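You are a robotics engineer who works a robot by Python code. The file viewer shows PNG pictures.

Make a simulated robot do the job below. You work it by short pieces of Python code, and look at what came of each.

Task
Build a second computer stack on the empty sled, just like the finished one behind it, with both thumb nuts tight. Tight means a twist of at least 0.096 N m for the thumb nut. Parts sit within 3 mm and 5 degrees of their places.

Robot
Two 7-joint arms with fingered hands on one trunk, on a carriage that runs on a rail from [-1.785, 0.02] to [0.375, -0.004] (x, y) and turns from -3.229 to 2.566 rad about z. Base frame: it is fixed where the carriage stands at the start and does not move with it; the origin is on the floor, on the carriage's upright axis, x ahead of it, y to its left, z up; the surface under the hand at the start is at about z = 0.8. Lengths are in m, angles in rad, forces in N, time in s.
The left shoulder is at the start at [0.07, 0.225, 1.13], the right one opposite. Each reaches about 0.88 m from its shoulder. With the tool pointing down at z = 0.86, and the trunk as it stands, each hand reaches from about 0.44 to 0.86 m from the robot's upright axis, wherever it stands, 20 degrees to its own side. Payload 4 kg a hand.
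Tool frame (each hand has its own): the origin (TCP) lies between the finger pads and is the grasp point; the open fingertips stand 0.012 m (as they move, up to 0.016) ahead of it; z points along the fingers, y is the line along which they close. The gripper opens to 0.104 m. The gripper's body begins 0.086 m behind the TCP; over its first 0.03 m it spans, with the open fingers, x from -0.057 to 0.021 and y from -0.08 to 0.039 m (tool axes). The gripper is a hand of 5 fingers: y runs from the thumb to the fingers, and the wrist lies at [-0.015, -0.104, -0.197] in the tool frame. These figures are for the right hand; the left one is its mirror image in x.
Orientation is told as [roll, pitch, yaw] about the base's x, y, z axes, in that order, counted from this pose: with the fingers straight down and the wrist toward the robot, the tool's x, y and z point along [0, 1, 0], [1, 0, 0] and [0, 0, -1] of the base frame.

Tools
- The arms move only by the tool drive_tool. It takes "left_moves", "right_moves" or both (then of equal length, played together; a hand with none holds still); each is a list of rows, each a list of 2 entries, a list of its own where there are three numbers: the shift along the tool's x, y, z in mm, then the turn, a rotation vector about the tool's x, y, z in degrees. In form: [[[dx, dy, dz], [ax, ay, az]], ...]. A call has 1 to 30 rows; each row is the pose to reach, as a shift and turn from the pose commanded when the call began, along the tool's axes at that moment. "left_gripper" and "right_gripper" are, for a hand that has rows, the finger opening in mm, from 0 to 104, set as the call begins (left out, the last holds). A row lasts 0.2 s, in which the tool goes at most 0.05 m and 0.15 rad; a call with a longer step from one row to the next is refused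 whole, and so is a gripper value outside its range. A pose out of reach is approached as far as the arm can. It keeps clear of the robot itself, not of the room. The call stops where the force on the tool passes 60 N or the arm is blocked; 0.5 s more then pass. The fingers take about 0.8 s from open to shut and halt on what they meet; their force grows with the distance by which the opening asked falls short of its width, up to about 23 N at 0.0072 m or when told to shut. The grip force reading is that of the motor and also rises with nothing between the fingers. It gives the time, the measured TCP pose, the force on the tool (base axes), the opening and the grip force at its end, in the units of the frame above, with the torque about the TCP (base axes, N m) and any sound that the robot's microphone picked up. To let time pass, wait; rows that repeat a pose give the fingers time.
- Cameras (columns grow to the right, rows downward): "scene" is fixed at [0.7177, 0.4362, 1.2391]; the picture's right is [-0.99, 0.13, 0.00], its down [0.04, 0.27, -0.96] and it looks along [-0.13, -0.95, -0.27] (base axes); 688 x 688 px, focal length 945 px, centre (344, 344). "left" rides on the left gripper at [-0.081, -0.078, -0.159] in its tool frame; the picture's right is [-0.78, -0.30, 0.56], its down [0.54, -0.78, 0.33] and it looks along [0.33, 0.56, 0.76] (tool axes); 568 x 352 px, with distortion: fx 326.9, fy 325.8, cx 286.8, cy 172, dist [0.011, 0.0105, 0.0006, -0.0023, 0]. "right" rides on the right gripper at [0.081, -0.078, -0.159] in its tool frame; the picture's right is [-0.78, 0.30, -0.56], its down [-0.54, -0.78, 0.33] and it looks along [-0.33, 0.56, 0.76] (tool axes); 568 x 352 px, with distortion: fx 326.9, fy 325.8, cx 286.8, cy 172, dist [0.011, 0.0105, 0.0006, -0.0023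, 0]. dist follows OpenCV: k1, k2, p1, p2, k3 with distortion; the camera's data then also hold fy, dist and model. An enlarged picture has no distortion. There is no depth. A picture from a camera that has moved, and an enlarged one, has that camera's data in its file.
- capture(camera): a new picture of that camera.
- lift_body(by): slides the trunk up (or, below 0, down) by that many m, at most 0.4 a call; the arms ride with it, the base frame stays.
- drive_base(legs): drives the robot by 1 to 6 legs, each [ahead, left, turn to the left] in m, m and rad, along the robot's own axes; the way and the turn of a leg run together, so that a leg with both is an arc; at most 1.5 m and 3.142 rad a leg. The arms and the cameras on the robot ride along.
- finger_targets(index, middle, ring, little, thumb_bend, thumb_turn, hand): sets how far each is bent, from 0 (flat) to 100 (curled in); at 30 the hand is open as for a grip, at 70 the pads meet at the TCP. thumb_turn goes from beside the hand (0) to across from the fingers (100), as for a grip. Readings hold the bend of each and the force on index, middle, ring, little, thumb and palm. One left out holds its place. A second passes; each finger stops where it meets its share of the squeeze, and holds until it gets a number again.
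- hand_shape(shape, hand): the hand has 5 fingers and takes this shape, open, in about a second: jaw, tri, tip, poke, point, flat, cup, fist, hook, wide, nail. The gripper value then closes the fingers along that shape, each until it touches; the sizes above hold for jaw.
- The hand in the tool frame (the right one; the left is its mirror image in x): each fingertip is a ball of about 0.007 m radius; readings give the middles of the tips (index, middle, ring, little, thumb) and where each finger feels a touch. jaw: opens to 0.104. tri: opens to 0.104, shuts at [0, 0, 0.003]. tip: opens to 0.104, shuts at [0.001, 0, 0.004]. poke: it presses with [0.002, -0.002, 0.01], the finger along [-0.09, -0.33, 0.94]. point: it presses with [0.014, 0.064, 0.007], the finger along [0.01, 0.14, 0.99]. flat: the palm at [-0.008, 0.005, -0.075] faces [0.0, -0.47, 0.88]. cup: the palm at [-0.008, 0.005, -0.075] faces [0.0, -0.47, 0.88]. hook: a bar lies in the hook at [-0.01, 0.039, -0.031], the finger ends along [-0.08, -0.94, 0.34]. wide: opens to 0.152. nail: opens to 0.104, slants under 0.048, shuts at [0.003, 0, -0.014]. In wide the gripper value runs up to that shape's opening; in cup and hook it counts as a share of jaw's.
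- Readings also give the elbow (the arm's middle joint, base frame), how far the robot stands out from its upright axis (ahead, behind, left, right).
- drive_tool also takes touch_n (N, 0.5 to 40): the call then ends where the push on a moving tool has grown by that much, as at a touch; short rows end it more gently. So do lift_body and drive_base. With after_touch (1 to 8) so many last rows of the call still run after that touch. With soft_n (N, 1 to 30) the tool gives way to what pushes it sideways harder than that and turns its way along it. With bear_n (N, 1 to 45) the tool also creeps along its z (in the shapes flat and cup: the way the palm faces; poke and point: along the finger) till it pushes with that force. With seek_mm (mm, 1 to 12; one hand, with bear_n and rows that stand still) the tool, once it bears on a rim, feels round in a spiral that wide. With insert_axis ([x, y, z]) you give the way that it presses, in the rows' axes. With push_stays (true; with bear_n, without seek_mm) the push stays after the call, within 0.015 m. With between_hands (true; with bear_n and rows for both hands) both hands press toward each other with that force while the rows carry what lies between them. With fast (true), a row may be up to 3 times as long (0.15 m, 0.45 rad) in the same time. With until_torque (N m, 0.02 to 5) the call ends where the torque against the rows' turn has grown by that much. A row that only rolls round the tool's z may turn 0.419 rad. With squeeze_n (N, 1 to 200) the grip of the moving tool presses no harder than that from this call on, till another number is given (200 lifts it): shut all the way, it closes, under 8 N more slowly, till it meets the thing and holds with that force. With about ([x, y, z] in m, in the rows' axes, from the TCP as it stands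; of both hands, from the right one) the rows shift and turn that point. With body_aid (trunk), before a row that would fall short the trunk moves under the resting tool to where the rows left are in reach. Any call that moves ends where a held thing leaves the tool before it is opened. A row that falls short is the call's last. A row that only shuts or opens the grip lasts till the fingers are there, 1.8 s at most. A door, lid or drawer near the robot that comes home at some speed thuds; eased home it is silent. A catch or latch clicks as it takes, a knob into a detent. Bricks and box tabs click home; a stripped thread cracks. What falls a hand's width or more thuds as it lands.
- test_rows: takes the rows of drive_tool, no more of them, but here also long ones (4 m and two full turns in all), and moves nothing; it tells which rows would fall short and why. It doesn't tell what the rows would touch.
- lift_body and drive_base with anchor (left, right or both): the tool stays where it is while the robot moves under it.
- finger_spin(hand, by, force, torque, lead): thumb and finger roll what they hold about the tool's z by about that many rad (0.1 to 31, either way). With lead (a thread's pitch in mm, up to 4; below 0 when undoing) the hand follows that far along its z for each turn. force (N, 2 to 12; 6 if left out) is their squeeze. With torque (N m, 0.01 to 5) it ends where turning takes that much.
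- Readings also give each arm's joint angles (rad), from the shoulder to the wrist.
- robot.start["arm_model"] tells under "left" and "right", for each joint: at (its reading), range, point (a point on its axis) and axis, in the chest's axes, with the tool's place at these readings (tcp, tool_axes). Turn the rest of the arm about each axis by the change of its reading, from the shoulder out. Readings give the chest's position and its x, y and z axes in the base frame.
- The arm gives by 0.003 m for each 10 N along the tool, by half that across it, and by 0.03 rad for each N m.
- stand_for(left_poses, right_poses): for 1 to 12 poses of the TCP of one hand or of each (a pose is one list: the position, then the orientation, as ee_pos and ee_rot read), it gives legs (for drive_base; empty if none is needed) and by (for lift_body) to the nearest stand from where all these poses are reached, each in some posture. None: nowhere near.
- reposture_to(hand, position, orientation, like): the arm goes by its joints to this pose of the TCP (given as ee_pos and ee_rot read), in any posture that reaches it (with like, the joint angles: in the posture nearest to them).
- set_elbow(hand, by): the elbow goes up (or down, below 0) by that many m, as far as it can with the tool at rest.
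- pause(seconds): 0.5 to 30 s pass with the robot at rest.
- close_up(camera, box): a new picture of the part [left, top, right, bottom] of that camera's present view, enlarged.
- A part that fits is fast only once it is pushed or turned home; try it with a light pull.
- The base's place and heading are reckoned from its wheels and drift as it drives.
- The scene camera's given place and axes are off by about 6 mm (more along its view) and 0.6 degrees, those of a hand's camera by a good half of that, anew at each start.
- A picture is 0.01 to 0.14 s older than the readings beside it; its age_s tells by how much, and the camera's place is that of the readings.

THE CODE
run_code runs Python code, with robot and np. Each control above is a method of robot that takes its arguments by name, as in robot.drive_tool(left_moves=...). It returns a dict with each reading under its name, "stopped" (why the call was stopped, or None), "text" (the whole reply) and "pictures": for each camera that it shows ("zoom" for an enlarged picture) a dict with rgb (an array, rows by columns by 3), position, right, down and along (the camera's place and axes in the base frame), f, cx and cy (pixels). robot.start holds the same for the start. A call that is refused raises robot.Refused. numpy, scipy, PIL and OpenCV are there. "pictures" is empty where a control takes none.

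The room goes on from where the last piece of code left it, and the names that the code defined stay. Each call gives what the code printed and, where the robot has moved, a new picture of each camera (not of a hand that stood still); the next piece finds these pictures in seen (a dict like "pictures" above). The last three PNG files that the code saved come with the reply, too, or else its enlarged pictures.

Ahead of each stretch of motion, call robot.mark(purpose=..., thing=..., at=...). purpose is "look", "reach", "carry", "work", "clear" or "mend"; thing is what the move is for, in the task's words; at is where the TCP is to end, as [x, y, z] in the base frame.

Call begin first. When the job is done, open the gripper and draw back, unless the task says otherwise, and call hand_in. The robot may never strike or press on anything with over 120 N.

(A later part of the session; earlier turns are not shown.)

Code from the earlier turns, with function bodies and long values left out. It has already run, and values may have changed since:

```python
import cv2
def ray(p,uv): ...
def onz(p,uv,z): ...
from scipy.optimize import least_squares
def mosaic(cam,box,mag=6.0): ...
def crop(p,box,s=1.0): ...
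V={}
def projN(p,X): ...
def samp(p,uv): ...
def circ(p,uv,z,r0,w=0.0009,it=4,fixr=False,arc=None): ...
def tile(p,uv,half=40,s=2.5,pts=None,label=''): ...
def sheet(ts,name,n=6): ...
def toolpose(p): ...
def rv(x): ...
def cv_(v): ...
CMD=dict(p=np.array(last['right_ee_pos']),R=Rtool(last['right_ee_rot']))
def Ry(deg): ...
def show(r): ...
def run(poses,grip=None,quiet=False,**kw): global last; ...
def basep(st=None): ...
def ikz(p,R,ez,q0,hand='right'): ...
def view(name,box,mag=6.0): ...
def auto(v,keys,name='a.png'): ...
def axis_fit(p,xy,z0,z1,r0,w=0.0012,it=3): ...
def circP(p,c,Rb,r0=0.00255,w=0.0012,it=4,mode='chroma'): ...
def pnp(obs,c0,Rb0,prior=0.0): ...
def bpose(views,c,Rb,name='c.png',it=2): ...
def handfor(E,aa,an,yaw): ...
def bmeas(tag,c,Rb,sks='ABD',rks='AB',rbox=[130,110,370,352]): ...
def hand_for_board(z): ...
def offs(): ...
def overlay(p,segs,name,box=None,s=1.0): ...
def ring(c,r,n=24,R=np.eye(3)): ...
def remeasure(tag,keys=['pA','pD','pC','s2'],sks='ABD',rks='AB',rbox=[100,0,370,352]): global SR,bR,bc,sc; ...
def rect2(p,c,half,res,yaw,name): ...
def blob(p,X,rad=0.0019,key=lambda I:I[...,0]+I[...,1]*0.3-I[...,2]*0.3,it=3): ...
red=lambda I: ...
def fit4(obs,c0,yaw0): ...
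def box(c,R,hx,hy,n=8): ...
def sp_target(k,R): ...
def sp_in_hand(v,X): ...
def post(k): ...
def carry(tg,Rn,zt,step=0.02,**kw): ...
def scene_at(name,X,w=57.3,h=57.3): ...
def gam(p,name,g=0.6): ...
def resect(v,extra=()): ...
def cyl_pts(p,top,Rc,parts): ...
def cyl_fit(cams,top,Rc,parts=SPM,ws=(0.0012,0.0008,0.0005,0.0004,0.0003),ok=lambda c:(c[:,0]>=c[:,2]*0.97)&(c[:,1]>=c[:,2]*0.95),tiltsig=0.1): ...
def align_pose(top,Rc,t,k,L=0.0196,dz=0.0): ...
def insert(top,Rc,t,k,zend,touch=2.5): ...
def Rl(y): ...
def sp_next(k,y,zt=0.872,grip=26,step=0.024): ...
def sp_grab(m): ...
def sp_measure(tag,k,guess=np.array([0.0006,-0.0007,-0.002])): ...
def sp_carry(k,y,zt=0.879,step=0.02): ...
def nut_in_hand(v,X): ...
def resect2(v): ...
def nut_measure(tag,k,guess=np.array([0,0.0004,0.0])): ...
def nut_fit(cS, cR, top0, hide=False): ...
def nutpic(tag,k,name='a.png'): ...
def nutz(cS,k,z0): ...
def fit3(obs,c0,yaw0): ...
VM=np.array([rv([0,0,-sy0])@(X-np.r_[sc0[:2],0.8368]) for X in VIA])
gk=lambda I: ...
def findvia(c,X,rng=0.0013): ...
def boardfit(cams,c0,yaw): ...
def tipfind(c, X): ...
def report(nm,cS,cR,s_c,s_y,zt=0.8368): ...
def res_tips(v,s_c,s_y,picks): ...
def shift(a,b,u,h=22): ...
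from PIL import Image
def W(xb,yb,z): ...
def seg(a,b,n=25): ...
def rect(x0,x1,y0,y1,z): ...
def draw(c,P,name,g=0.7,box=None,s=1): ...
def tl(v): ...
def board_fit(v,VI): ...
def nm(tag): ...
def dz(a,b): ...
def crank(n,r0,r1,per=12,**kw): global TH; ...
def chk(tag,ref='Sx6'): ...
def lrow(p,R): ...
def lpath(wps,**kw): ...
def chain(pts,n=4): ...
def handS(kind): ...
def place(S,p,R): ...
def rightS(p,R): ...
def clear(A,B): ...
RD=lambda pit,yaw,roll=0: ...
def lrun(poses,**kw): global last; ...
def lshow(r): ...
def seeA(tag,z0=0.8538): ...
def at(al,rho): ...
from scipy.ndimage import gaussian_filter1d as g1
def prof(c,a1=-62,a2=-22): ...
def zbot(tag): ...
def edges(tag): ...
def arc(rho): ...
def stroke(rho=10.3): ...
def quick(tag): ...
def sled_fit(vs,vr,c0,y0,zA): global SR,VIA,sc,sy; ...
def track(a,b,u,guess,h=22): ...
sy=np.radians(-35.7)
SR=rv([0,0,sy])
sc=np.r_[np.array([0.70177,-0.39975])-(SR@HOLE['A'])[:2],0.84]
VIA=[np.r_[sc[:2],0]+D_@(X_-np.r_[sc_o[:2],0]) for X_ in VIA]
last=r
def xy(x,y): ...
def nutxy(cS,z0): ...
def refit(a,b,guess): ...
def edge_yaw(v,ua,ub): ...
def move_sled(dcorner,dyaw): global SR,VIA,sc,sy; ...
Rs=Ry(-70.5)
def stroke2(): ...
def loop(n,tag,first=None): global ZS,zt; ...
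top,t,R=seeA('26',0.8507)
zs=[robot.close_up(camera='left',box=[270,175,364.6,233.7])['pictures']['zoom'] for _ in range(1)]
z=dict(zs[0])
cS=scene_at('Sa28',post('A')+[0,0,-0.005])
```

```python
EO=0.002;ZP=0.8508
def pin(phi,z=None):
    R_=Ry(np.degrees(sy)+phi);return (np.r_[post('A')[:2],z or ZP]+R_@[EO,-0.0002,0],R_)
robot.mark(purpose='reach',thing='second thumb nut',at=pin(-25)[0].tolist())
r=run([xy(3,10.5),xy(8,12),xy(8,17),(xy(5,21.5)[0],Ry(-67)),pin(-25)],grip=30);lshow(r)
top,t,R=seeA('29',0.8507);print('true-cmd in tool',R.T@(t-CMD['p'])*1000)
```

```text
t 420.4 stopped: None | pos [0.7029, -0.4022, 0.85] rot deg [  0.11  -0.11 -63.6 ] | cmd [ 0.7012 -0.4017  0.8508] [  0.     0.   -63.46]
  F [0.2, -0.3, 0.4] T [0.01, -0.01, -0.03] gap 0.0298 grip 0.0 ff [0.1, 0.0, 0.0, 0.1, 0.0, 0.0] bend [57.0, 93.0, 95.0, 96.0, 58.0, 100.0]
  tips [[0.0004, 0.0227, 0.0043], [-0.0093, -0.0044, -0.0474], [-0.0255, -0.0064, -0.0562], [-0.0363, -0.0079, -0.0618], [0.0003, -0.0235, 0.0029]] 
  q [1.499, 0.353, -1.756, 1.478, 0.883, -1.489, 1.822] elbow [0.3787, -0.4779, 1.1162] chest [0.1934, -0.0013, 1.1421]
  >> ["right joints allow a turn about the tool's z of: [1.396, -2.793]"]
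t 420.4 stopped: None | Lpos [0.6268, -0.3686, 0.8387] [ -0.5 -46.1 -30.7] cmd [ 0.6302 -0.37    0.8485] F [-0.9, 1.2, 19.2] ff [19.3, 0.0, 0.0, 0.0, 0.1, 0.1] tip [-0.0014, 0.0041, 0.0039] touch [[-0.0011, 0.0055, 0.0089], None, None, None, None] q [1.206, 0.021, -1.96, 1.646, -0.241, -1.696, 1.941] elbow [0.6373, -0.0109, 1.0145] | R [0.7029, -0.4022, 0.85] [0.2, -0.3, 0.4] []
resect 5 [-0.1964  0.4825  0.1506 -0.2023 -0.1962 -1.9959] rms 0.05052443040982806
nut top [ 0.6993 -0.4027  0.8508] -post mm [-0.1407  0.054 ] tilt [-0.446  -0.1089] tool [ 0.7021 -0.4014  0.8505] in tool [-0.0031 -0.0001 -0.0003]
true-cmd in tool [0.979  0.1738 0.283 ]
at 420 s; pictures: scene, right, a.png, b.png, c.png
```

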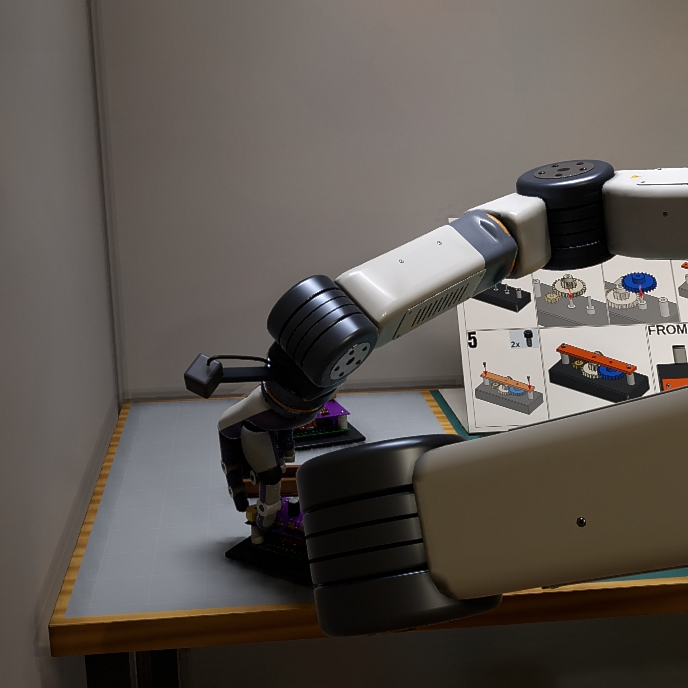

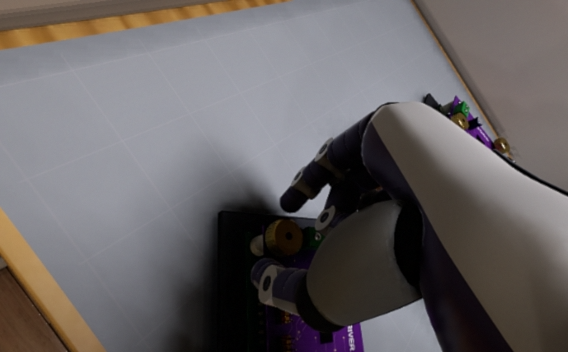

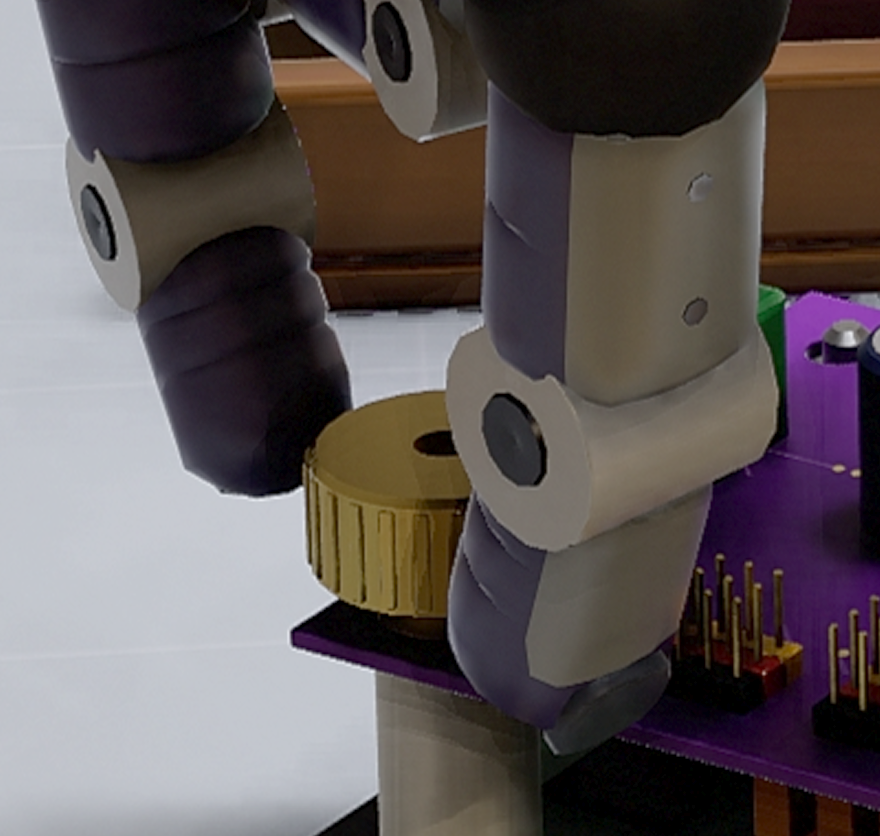

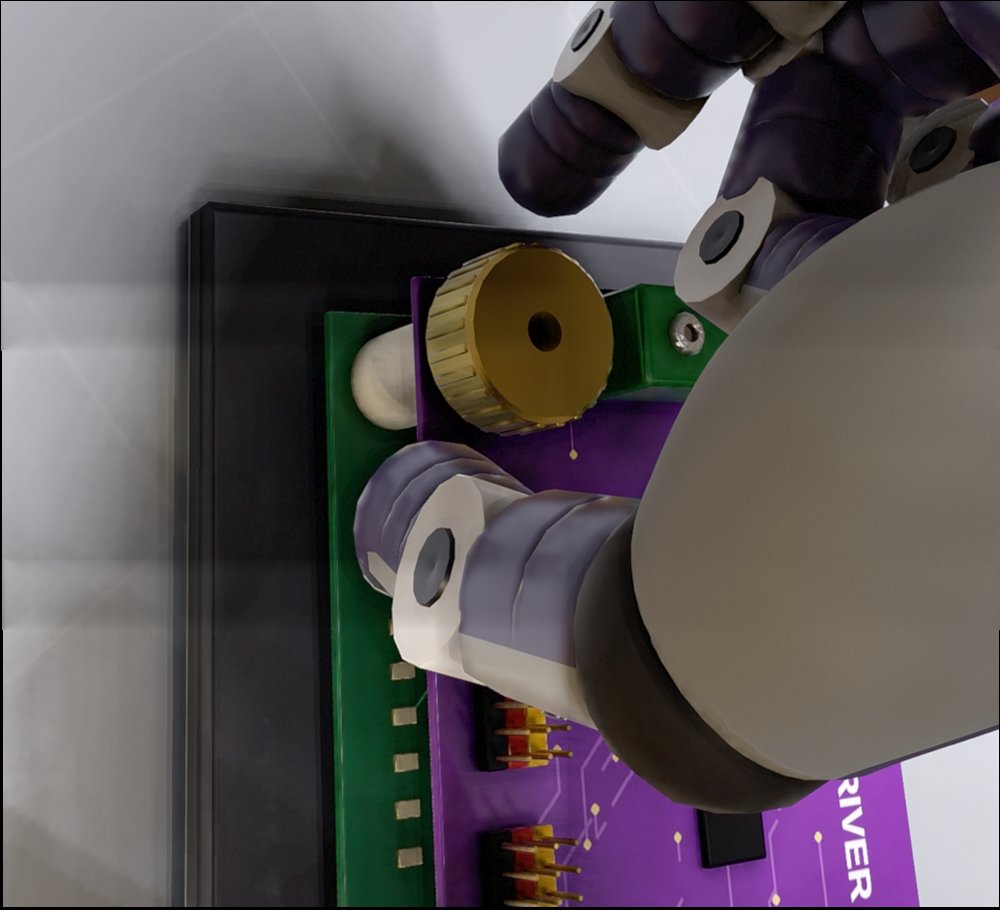

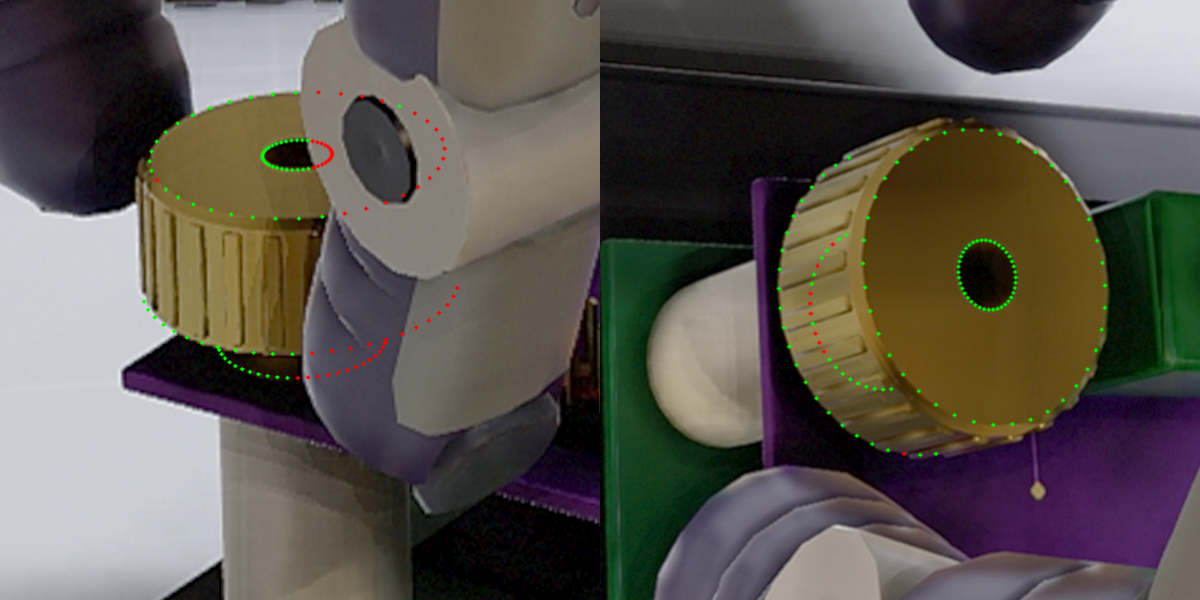

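```python
CMD['p']=t.copy();sc[:2]+=(top-post('A'))[:2];EO=0.0018
robot.mark(purpose='work',thing='second thumb nut',at=pin(-49)[0].tolist())
r=run([pin(-25)]*3,grip=6,squeeze_n=14);lshow(r)
view('Ra30',[220,190,340,290],6.0)
r=run([pin(-25-3*i) for i in range(1,9)],until_torque=0.14);lshow(r)
view('Ra31',[220,190,340,290],6.0)
def tl(v):
    c=cv_(v);t,R=toolpose(V[v]);return tile(c,projN(c,t+R@[-0.002,0,0.003]),half=170,s=1.7)
sheet([tl('Ra30'),tl('Ra31')],'b.png',2)
cS=scene_at('Sa31',post('A')+[0,0,0.008]);gam(crop(cS,[144,154,544,534],2.2),'a.png',0.7)
print(shift(cv_('Sa29'),cS,projN(cv_('Sa29'),W(46.5,32.5,0.837))))
```

```text
t 421.5 stopped: None | pos [0.702, -0.4021, 0.8489] rot deg [  0.06  -0.06 -63.43] | cmd [ 0.7009 -0.4017  0.8508] [  0.     0.   -63.46]
  F [2.9, 0.1, -0.2] T [-0.01, 0.0, 0.06] gap 0.0163 grip 13.9 ff [12.9, 0.0, 0.0, 0.0, 11.2, 0.1] bend [65.0, 96.0, 99.0, 100.0, 64.0, 100.0]
  tips [[0.0006, 0.0137, 0.0035], [-0.0068, -0.0027, -0.0523], [-0.0243, -0.0075, -0.0607], [-0.0352, -0.0075, -0.0664], [0.0005, -0.0146, 0.0019]] 
  q [1.497, 0.354, -1.758, 1.482, 0.881, -1.487, 1.824] elbow [0.3751, -0.4813, 1.115] chest [0.1939, -0.0013, 1.1421]
  >> ['right_mean force: [2.32, -0.27, -0.21]', 'right_touch: [[-0.0011, 0.01, 0.0042], -, -, -, [-0.0001, -0.0086, 0.0016]]', "right joints allow a turn about the tool's z of: [1.571, -2.793]"]
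t 421.5 stopped: None | Lpos [0.6268, -0.3686, 0.8387] [ -0.6 -46.1 -30.7] cmd [ 0.6302 -0.37    0.8485] F [-1.3, 1.1, 19.8] ff [19.8, 0.0, 0.0, 0.0, 0.1, 0.1] tip [-0.0015, 0.0029, 0.0037] touch [[-0.0011, 0.0057, 0.0093], None, None, None, None] q [1.208, 0.021, -1.96, 1.648, -0.241, -1.696, 1.941] elbow [0.6373, -0.0109, 1.0145] | R [0.702, -0.4021, 0.8489] [2.9, 0.1, -0.2] []
t 424.0 stopped: None | pos [0.7035, -0.4036, 0.85] rot deg [  0.    -0.06 -87.26] | cmd [ 0.7011 -0.4024  0.8508] [  0.     0.   -87.46]
  F [8.7, 0.0, -0.9] T [0.01, -0.03, 0.12] gap 0.0149 grip 14.2 ff [15.7, 0.0, 0.1, 0.1, 11.9, 0.0] bend [66.0, 100.0, 100.0, 100.0, 64.0, 100.0]
  tips [[0.0014, 0.0129, 0.0041], [-0.0074, -0.0018, -0.0587], [-0.0251, -0.0054, -0.064], [-0.0364, -0.0046, -0.07], [0.001, -0.0132, 0.0019]] 
  q [1.478, 0.225, -1.714, 1.288, 0.969, -1.71, 2.084] elbow [0.4065, -0.4492, 1.1049] chest [0.1964, 0.0003, 1.137]
  >> ['right_touch: [[-0.0001, 0.0098, 0.0038], -, -, -, [-0.001, -0.0078, 0.002]]', "right joints allow a turn about the tool's z of: [1.047, -3.142]"]
t 424.0 stopped: None | Lpos [0.6268, -0.3686, 0.8386] [ -0.8 -46.  -30.7] cmd [ 0.6302 -0.37    0.8485] F [-2.5, 1.6, 21.8] ff [20.8, 0.1, 0.0, 0.0, 0.0, 0.1] tip [-0.0019, 0.0033, 0.0047] touch [[-0.0002, 0.0062, 0.0085], None, None, None, None] q [1.211, 0.021, -1.957, 1.656, -0.237, -1.702, 1.936] elbow [0.6362, -0.011, 1.0106] | R [0.7035, -0.4036, 0.85] [8.7, 0.0, -0.9] []
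[-2.069999933242798, 0.6600000262260437]
at 424 s; pictures: scene, right, b.png, a.png
```

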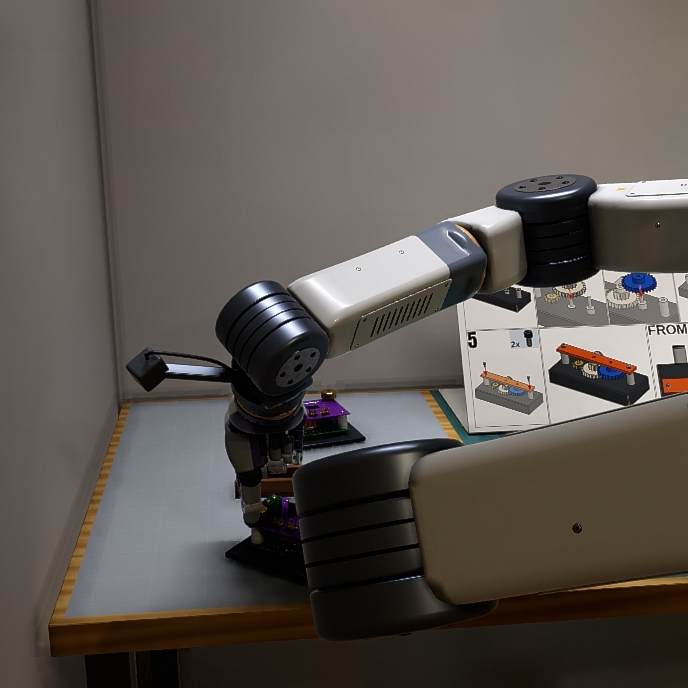

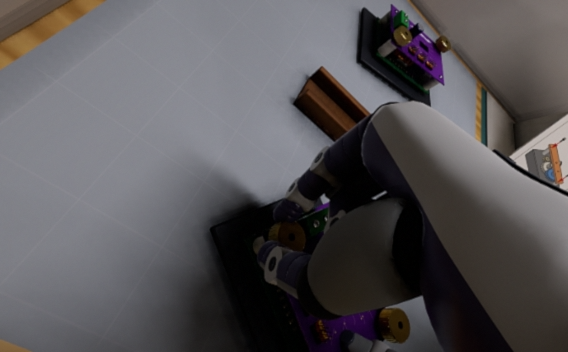

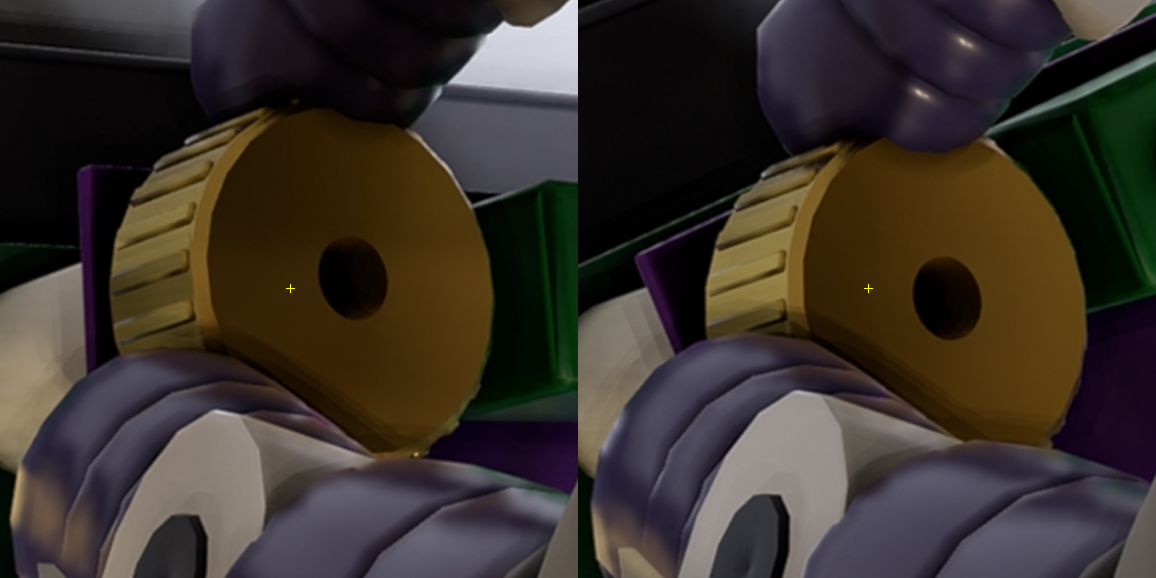

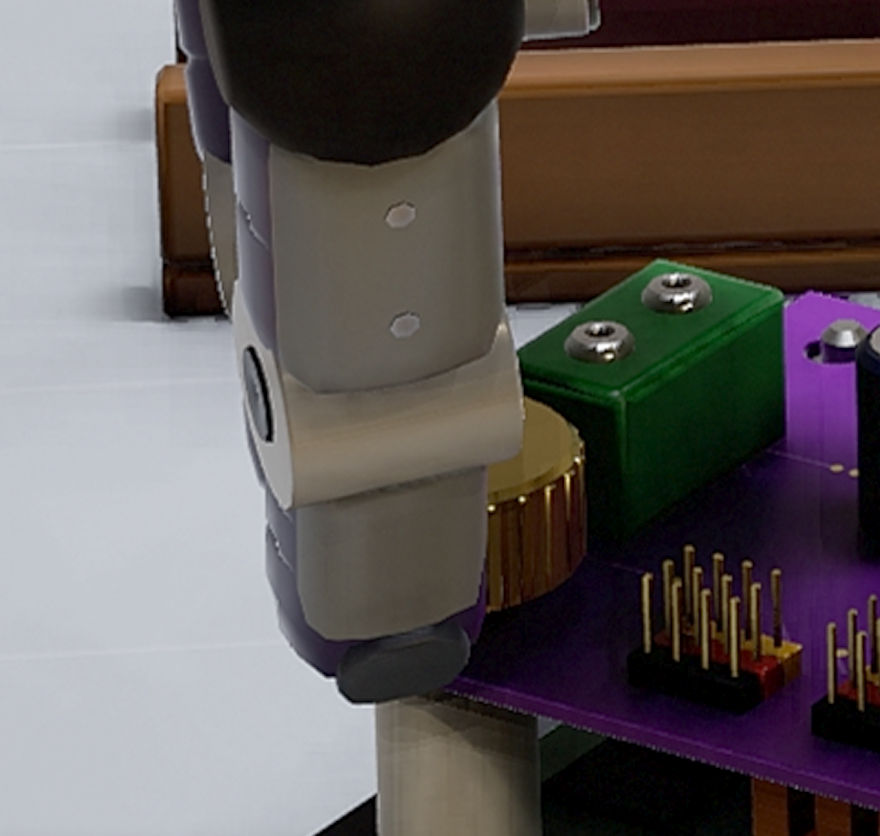

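```python
for i in range(3):
    o=robot.pause(seconds=0.5);print(o['right_torque'],o['right_contact_force'],o.get('right_mean force'),o['right_finger forces'],o.get('right_touch'))
last=o
def ridge_phase(v,a1=-40,a2=40):
    c=cv_(v);t,R=toolpose(V[v])
    X=np.r_[post('A')[:2],0.8507];u=circ(c,projN(c,t+R@[-0.003,0,0]),0.8507,0.0022,w=0.002,it=7)[0];X=onz(c,u,0.8507)
    a0=np.arctan2(*(c['position']-X)[[1,0]]);an=np.degrees(a0)+np.arange(a1,a2,0.25);zs=np.linspace(-0.0075,-0.0025,12)
    Q=X+np.stack(np.broadcast_arrays(0.01*np.cos(np.radians(an))[None,:],0.01*np.sin(np.radians(an))[None,:],zs[:,None]),-1)
    I=np.log(samp(c,projN(c,Q))[...,:2].mean((0,2))+8);G=np.abs(g1(I,1.5,order=1));G-=G.mean()
    out=[(n,abs((G*np.exp(1j*n*np.radians(an))).sum())) for n in (20,22,24,26,28,30,32)]
    z=(G*np.exp(1j*24*np.radians(an))).sum()
    return round(np.degrees(np.angle(z))/24%15,1),[(n,round(float(a),1)) for n,a in out],np.round(R.T@(X-t)*1000,1)
for v in ('Ra29','Ra30','Ra31'): print(v,ridge_phase(v,-45,15))
```

```text
[0.01, -0.02, 0.06] [8.5, -0.4, -1.0] [8.72, -0.74, -1.42] [15.3, 0.1, 0.0, 0.0, 12.0, 0.1] [[0.0002, 0.0091, 0.0042], None, None, None, [0.0008, -0.0084, 0.0018]]
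[0.0, -0.01, 0.06] [9.5, -0.9, -0.5] [8.69, -1.06, -0.79] [15.3, 0.0, 0.1, 0.1, 11.9, 0.0] [[0.0003, 0.0097, 0.0035], None, None, None, [-0.0002, -0.0084, 0.0018]]
[0.02, -0.03, 0.06] [8.3, -1.0, -1.2] [8.65, -0.93, -1.2] [15.4, 0.1, 0.0, 0.0, 11.9, 0.0] [[-0.0001, 0.0085, 0.0034], None, None, None, [-0.0003, -0.009, 0.0015]]
Ra29 (np.float64(5.2), [(20, 1.2), (22, 1.9), (24, 2.1), (26, 1.7), (28, 1.1), (30, 0.6), (32, 0.1)], array([-3.1, -0. , -0.3]))
Ra30 (np.float64(5.5), [(20, 1.6), (22, 2.1), (24, 2.0), (26, 1.5), (28, 0.9), (30, 0.5), (32, 0.1)], array([-3. ,  0.3, -1.6]))
Ra31 (np.float64(4.5), [(20, 0.5), (22, 1.3), (24, 2.4), (26, 2.7), (28, 1.9), (30, 0.6), (32, 1.1)], array([-5.2,  0.5, -0.1]))
at 425 s; pictures: scene
```

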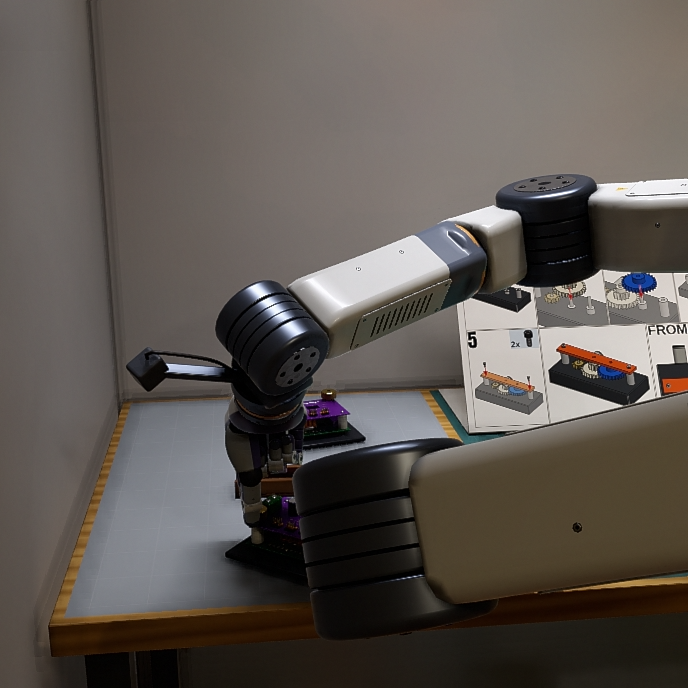

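```python
cN=scene_at('Sx32',np.r_[sc[:2],0.83]+[0.025,0,0],w=57,h=57)
cO=cv_('Sx6')
scO,syO=np.array([0.6611,-0.3879]),np.radians(-27.62)
def Wm(c0,y0,m): return np.r_[c0[:2]+(rv([0,0,y0])@np.array([m[0],m[1],0])*0.001)[:2],m[2]]
feats={'B':(40,-26,0.8393),'cornerTop':(63,48.5,0.8065)}
tiles=[]
for c,c0,y0 in ((cO,scO,syO),(cN,sc,sy)):
    for k,m in feats.items():
        u=projN(c,Wm(c0,y0,m));q=crop(c,[u[0]-30,u[1]-30,u[0]+30,u[1]+30],8);uu=projN(q,Wm(c0,y0,m))
        im=np.clip(255*(q['rgb']/255.)**0.55,0,255).astype(np.uint8).copy();cv2.drawMarker(im,(int(uu[0]),int(uu[1])),(255,0,0),cv2.MARKER_CROSS,14,1);tiles.append(im)
Image.fromarray(np.vstack([np.hstack(tiles[:2]),np.hstack(tiles[2:])])).save('a.png')
print(sc,np.degrees(sy))
```

```text
[ 0.6518 -0.3982  0.84  ] -38.45597869263529
at 425 s; pictures: a.png
```

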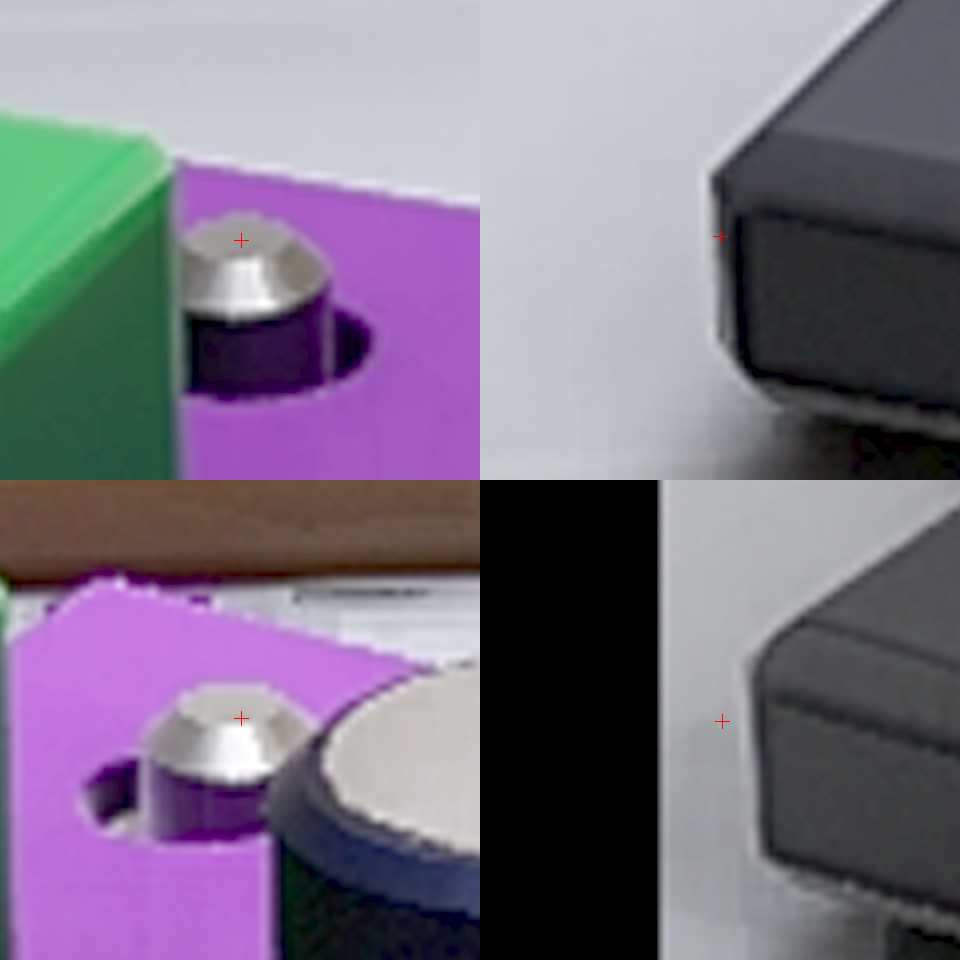

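```python
sc[:2]+=[-0.0001,-0.0003]
EO=0.0003
robot.mark(purpose='work',thing='second thumb nut',at=pin(-32)[0].tolist())
q0=(CMD['p']+[0.001,0,0],CMD['R'])
r=run([q0,pin(-44),pin(-37),pin(-32)],grip=27)
top,t,R=seeA('33',0.8506);print('true-cmd in tool',R.T@(t-CMD['p'])*1000,ridge_phase('Ra33',-45,15))
```

```text
t 426.7 stopped: None | pos [0.6986, -0.4028, 0.8509] rot deg [ -0.17  -0.17 -70.36] | cmd [ 0.6994 -0.4027  0.8508] [  0.     0.   -70.46]
  F [-0.3, -0.4, -0.4] T [0.01, 0.0, -0.03] gap 0.0294 grip 0.1 ff [0.1, 0.0, 0.0, 0.0, 0.0, 0.0] bend [59.0, 95.0, 97.0, 97.0, 58.0, 100.0]
  tips [[-0.0005, 0.0209, 0.0046], [-0.0079, -0.0033, -0.0507], [-0.0248, -0.0064, -0.0583], [-0.0363, -0.0076, -0.0642], [-0.0006, -0.0226, 0.0024]] 
  q [1.492, 0.325, -1.735, 1.445, 0.901, -1.573, 1.899] elbow [0.3829, -0.4746, 1.1094] chest [0.1949, -0.0008, 1.1387]
  >> ["right joints allow a turn about the tool's z of: [1.396, -2.967]"]
resect 5 [ 0.7702  0.6858 -0.2833 -0.0931 -0.3567 -4.1891] rms 0.055259501757133234
nut top [ 0.6993 -0.4028  0.8508] -post mm [0.0588 0.2045] tilt [-0.2826  0.3772] tool [ 0.6994 -0.4017  0.8508] in tool [-0.0004  0.001   0.    ]
true-cmd in tool [ 0.264  -0.932  -0.0335] (np.float64(8.8), [(20, 0.3), (22, 0.4), (24, 0.4), (26, 0.4), (28, 0.3), (30, 0.2), (32, 0.2)], array([-4.9, -1.2,  0.4]))
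at 427 s; pictures: scene, right, a.png, b.png, c.png
```

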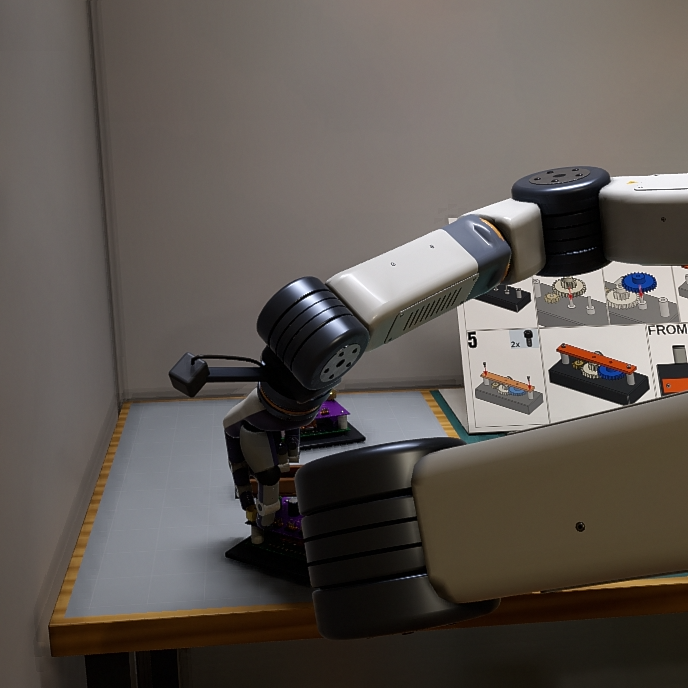

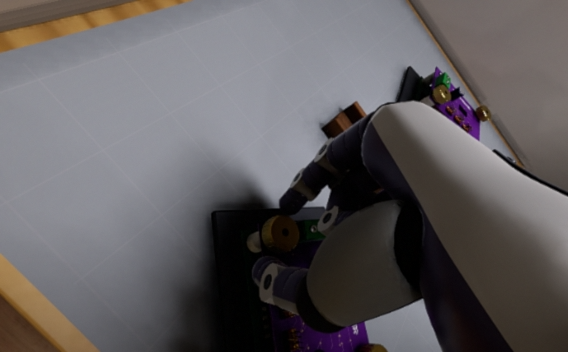

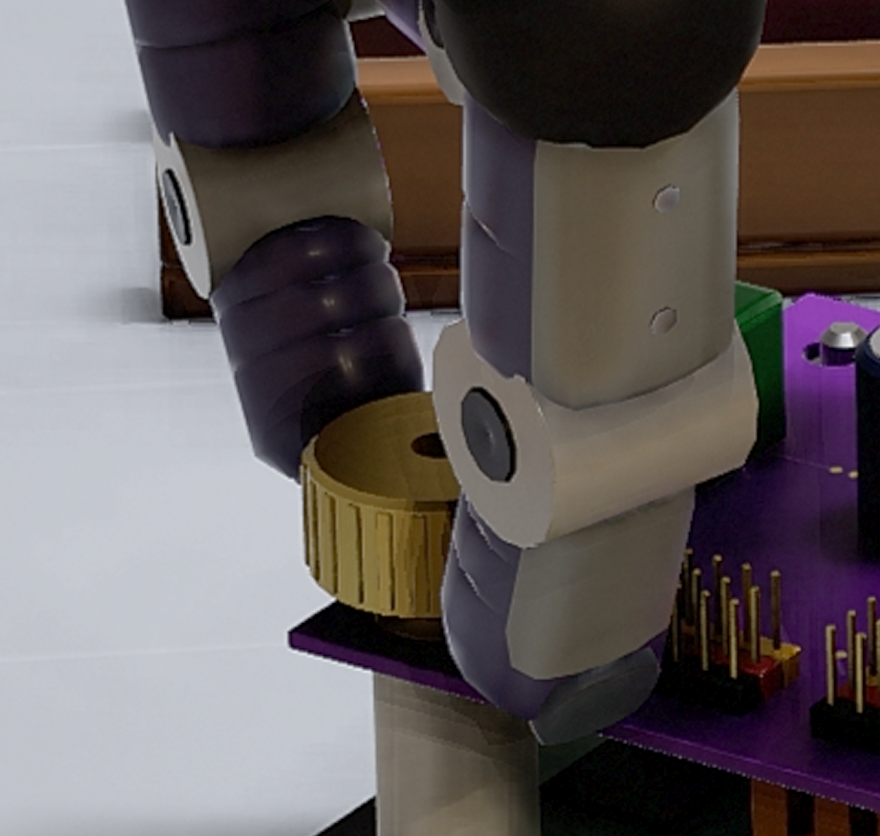

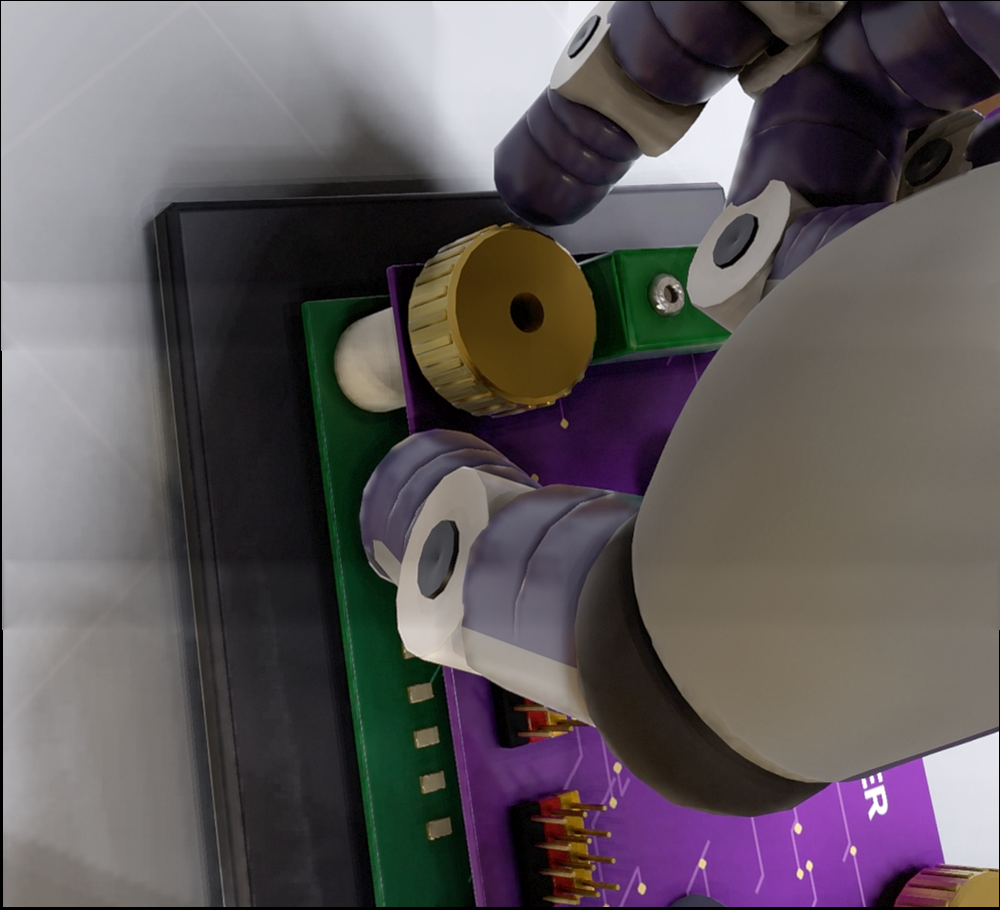

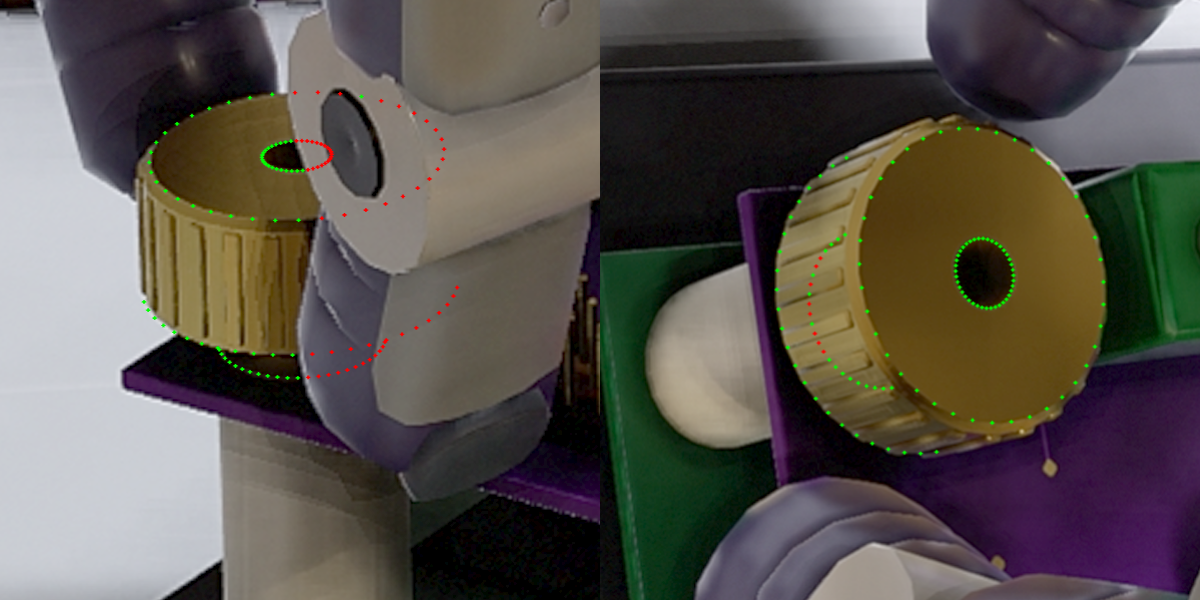

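```python
L=mosaic('left',[265,172,375,245],6.0);V['L33']=L
gam(crop(L,[0,0,660,438],2),'a.png',0.55)
cL=dict(L);cL['position']=np.array(L['position']);
for k in ('right','down','along'): cL[k]=np.array(L[k])
P=np.concatenate([np.array(VIA),[np.r_[post('A')[:2],0.8507],np.r_[post('C')[:2],0.8501]]])
print(np.round(projN(cL,P)*2).astype(int).tolist())
draw(cL,P,'b.png',g=0.55,box=[0,0,660,438],s=2)
print(np.round(np.array(VM)*1000,1).tolist())
```

```text
[[542, 222], [454, 300], [429, 369], [461, 388], [644, 253], [743, 224], [907, 158], [758, 310], [831, 299], [804, 385], [689, 416], [516, 458], [454, 545], [392, 609], [322, 620], [342, 550], [377, 511], [321, 77], [715, 219]]
[[27.5, 12.9, 0.0], [21.8, 18.5, 0.0], [10.2, 16.7, 0.0], [2.8, 11.8, 0.0], [8.6, -0.2, 0.0], [3.1, -8.7, 0.0], [-1.7, -20.8, 0.0], [-12.7, -13.2, 0.0], [-17.3, -18.9, 0.0], [-27.4, -19.3, 0.0], [-23.0, -11.2, 0.0], [-14.8, 2.4, 0.0], [-23.0, 4.1, 0.0], [-27.3, 6.9, 0.0], [-23.3, 13.1, 0.0], [-14.0, 15.0, 0.0], [-10.7, 13.6, 0.0]]
at 427 s; pictures: a.png, b.png
```

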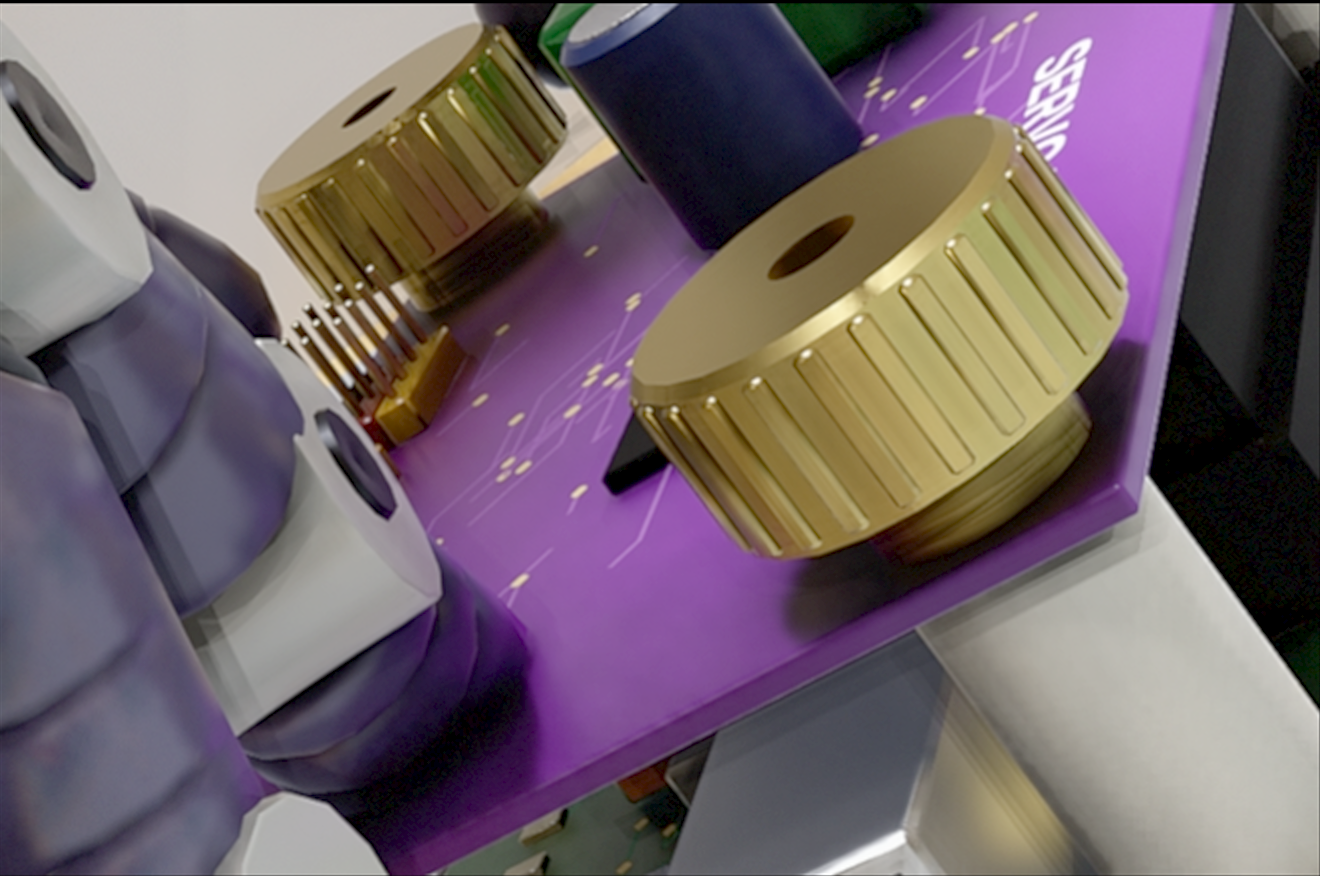

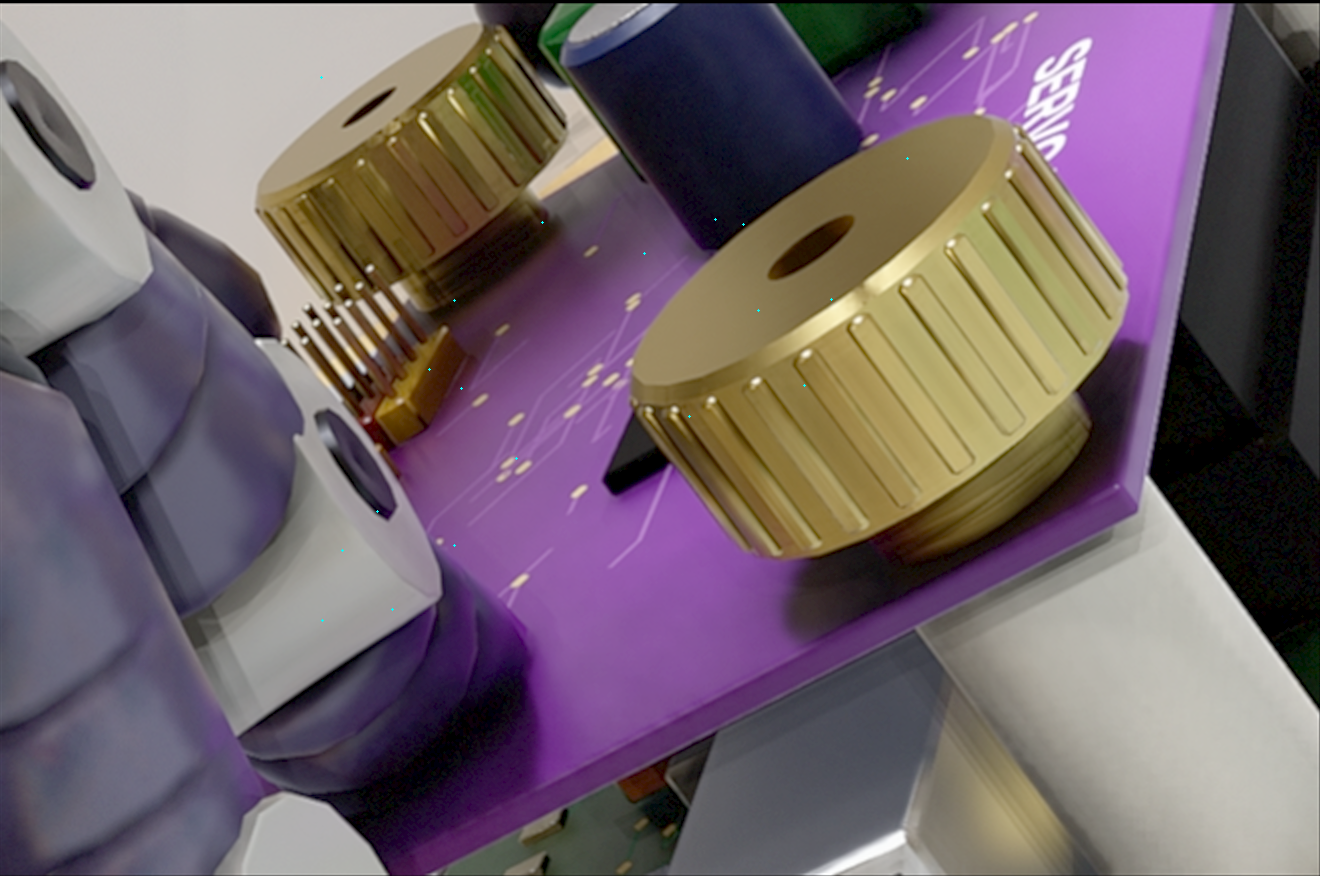

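```python
m_={0:(591,251),1:(502,330),2:(480,400),3:(516,419),11:(579,492),12:(520,581),16:(440,541)}
def cen(u,r=4):
    I=L['rgb'][...,1].astype(float);x,y=int(round(u[0]/2)),int(round(u[1]/2));Wn=I[y-r:y+r+1,x-r-1:x+r+2];Wn=np.clip(Wn-np.percentile(Wn,60),0,None)**2
    yy,xx=np.mgrid[y-r:y+r+1,x-r-1:x+r+2];return np.array([(Wn*xx).sum(),(Wn*yy).sum()])/Wn.sum()
obs=[(VIA[i],cen(u)) for i,u in m_.items()]
# board frame from VIA
A_=np.c_[np.array(VM)[:,:2],np.ones(len(VM))];Mb=np.linalg.lstsq(A_,np.array(VIA)[:,:2],rcond=None)[0]
Bd=lambda x,y,z=0.837:np.r_[np.array([x*0.001,y*0.001,1])@Mb,z]
obs.append((Bd(-48,-34),np.array([1126,485])/2))
def camL(x):
    q=dict(cL);Rr=rv(x[3:]);q['position']=cL['position']+x[:3]
    for k in ('right','down','along'): q[k]=Rr@cL[k]
    return q
s=least_squares(lambda x:np.concatenate([(projN(camL(x),X_)-u)/0.5 for X_,u in obs]+[x[:3]/0.004,x[3:]/0.008]),np.zeros(6),x_scale=0.001)
print(s.x*1000,np.round(s.fun,1));q=camL(s.x)
for k,u in (('A',(369.5,107.5)),('C',(811,246))):
    o,d=ray(q,np.array(u)/2);P=post(k);tt=((P[:2]-o[:2])@d[:2])/(d[:2]@d[:2]);Y=o+d*tt;print(k,'top',Y,'miss mm',(Y-P)[:2]*1000,'above board',(Y[2]-0.837)*1000)
print('board centre rel. sled',SR.T@(Bd(0,0)-sc)*1000)
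```

```text
[  7.8153   4.1073   1.4083 -14.1031   1.5756 -14.5875] [ 0.9  0.2 -0.8 -0.6 -0.6 -0.7  0.6 -0.6  3.5 -0.3  2.5 -0.5 -4.8  2.5 -1.3 -0.1  2.   1.   0.4 -1.8  0.2 -1.8]
A top [ 0.6992 -0.4031  0.85  ] miss mm [-0.0327 -0.1436] above board 13.003703546932478
C top [ 0.6044 -0.3936  0.8501] miss mm [0.1139 0.3732] above board 13.131821322605042
board centre rel. sled [ 0.8856  0.6014 -3.    ]
at 427 s; pictures: none, as the robot has not moved
```

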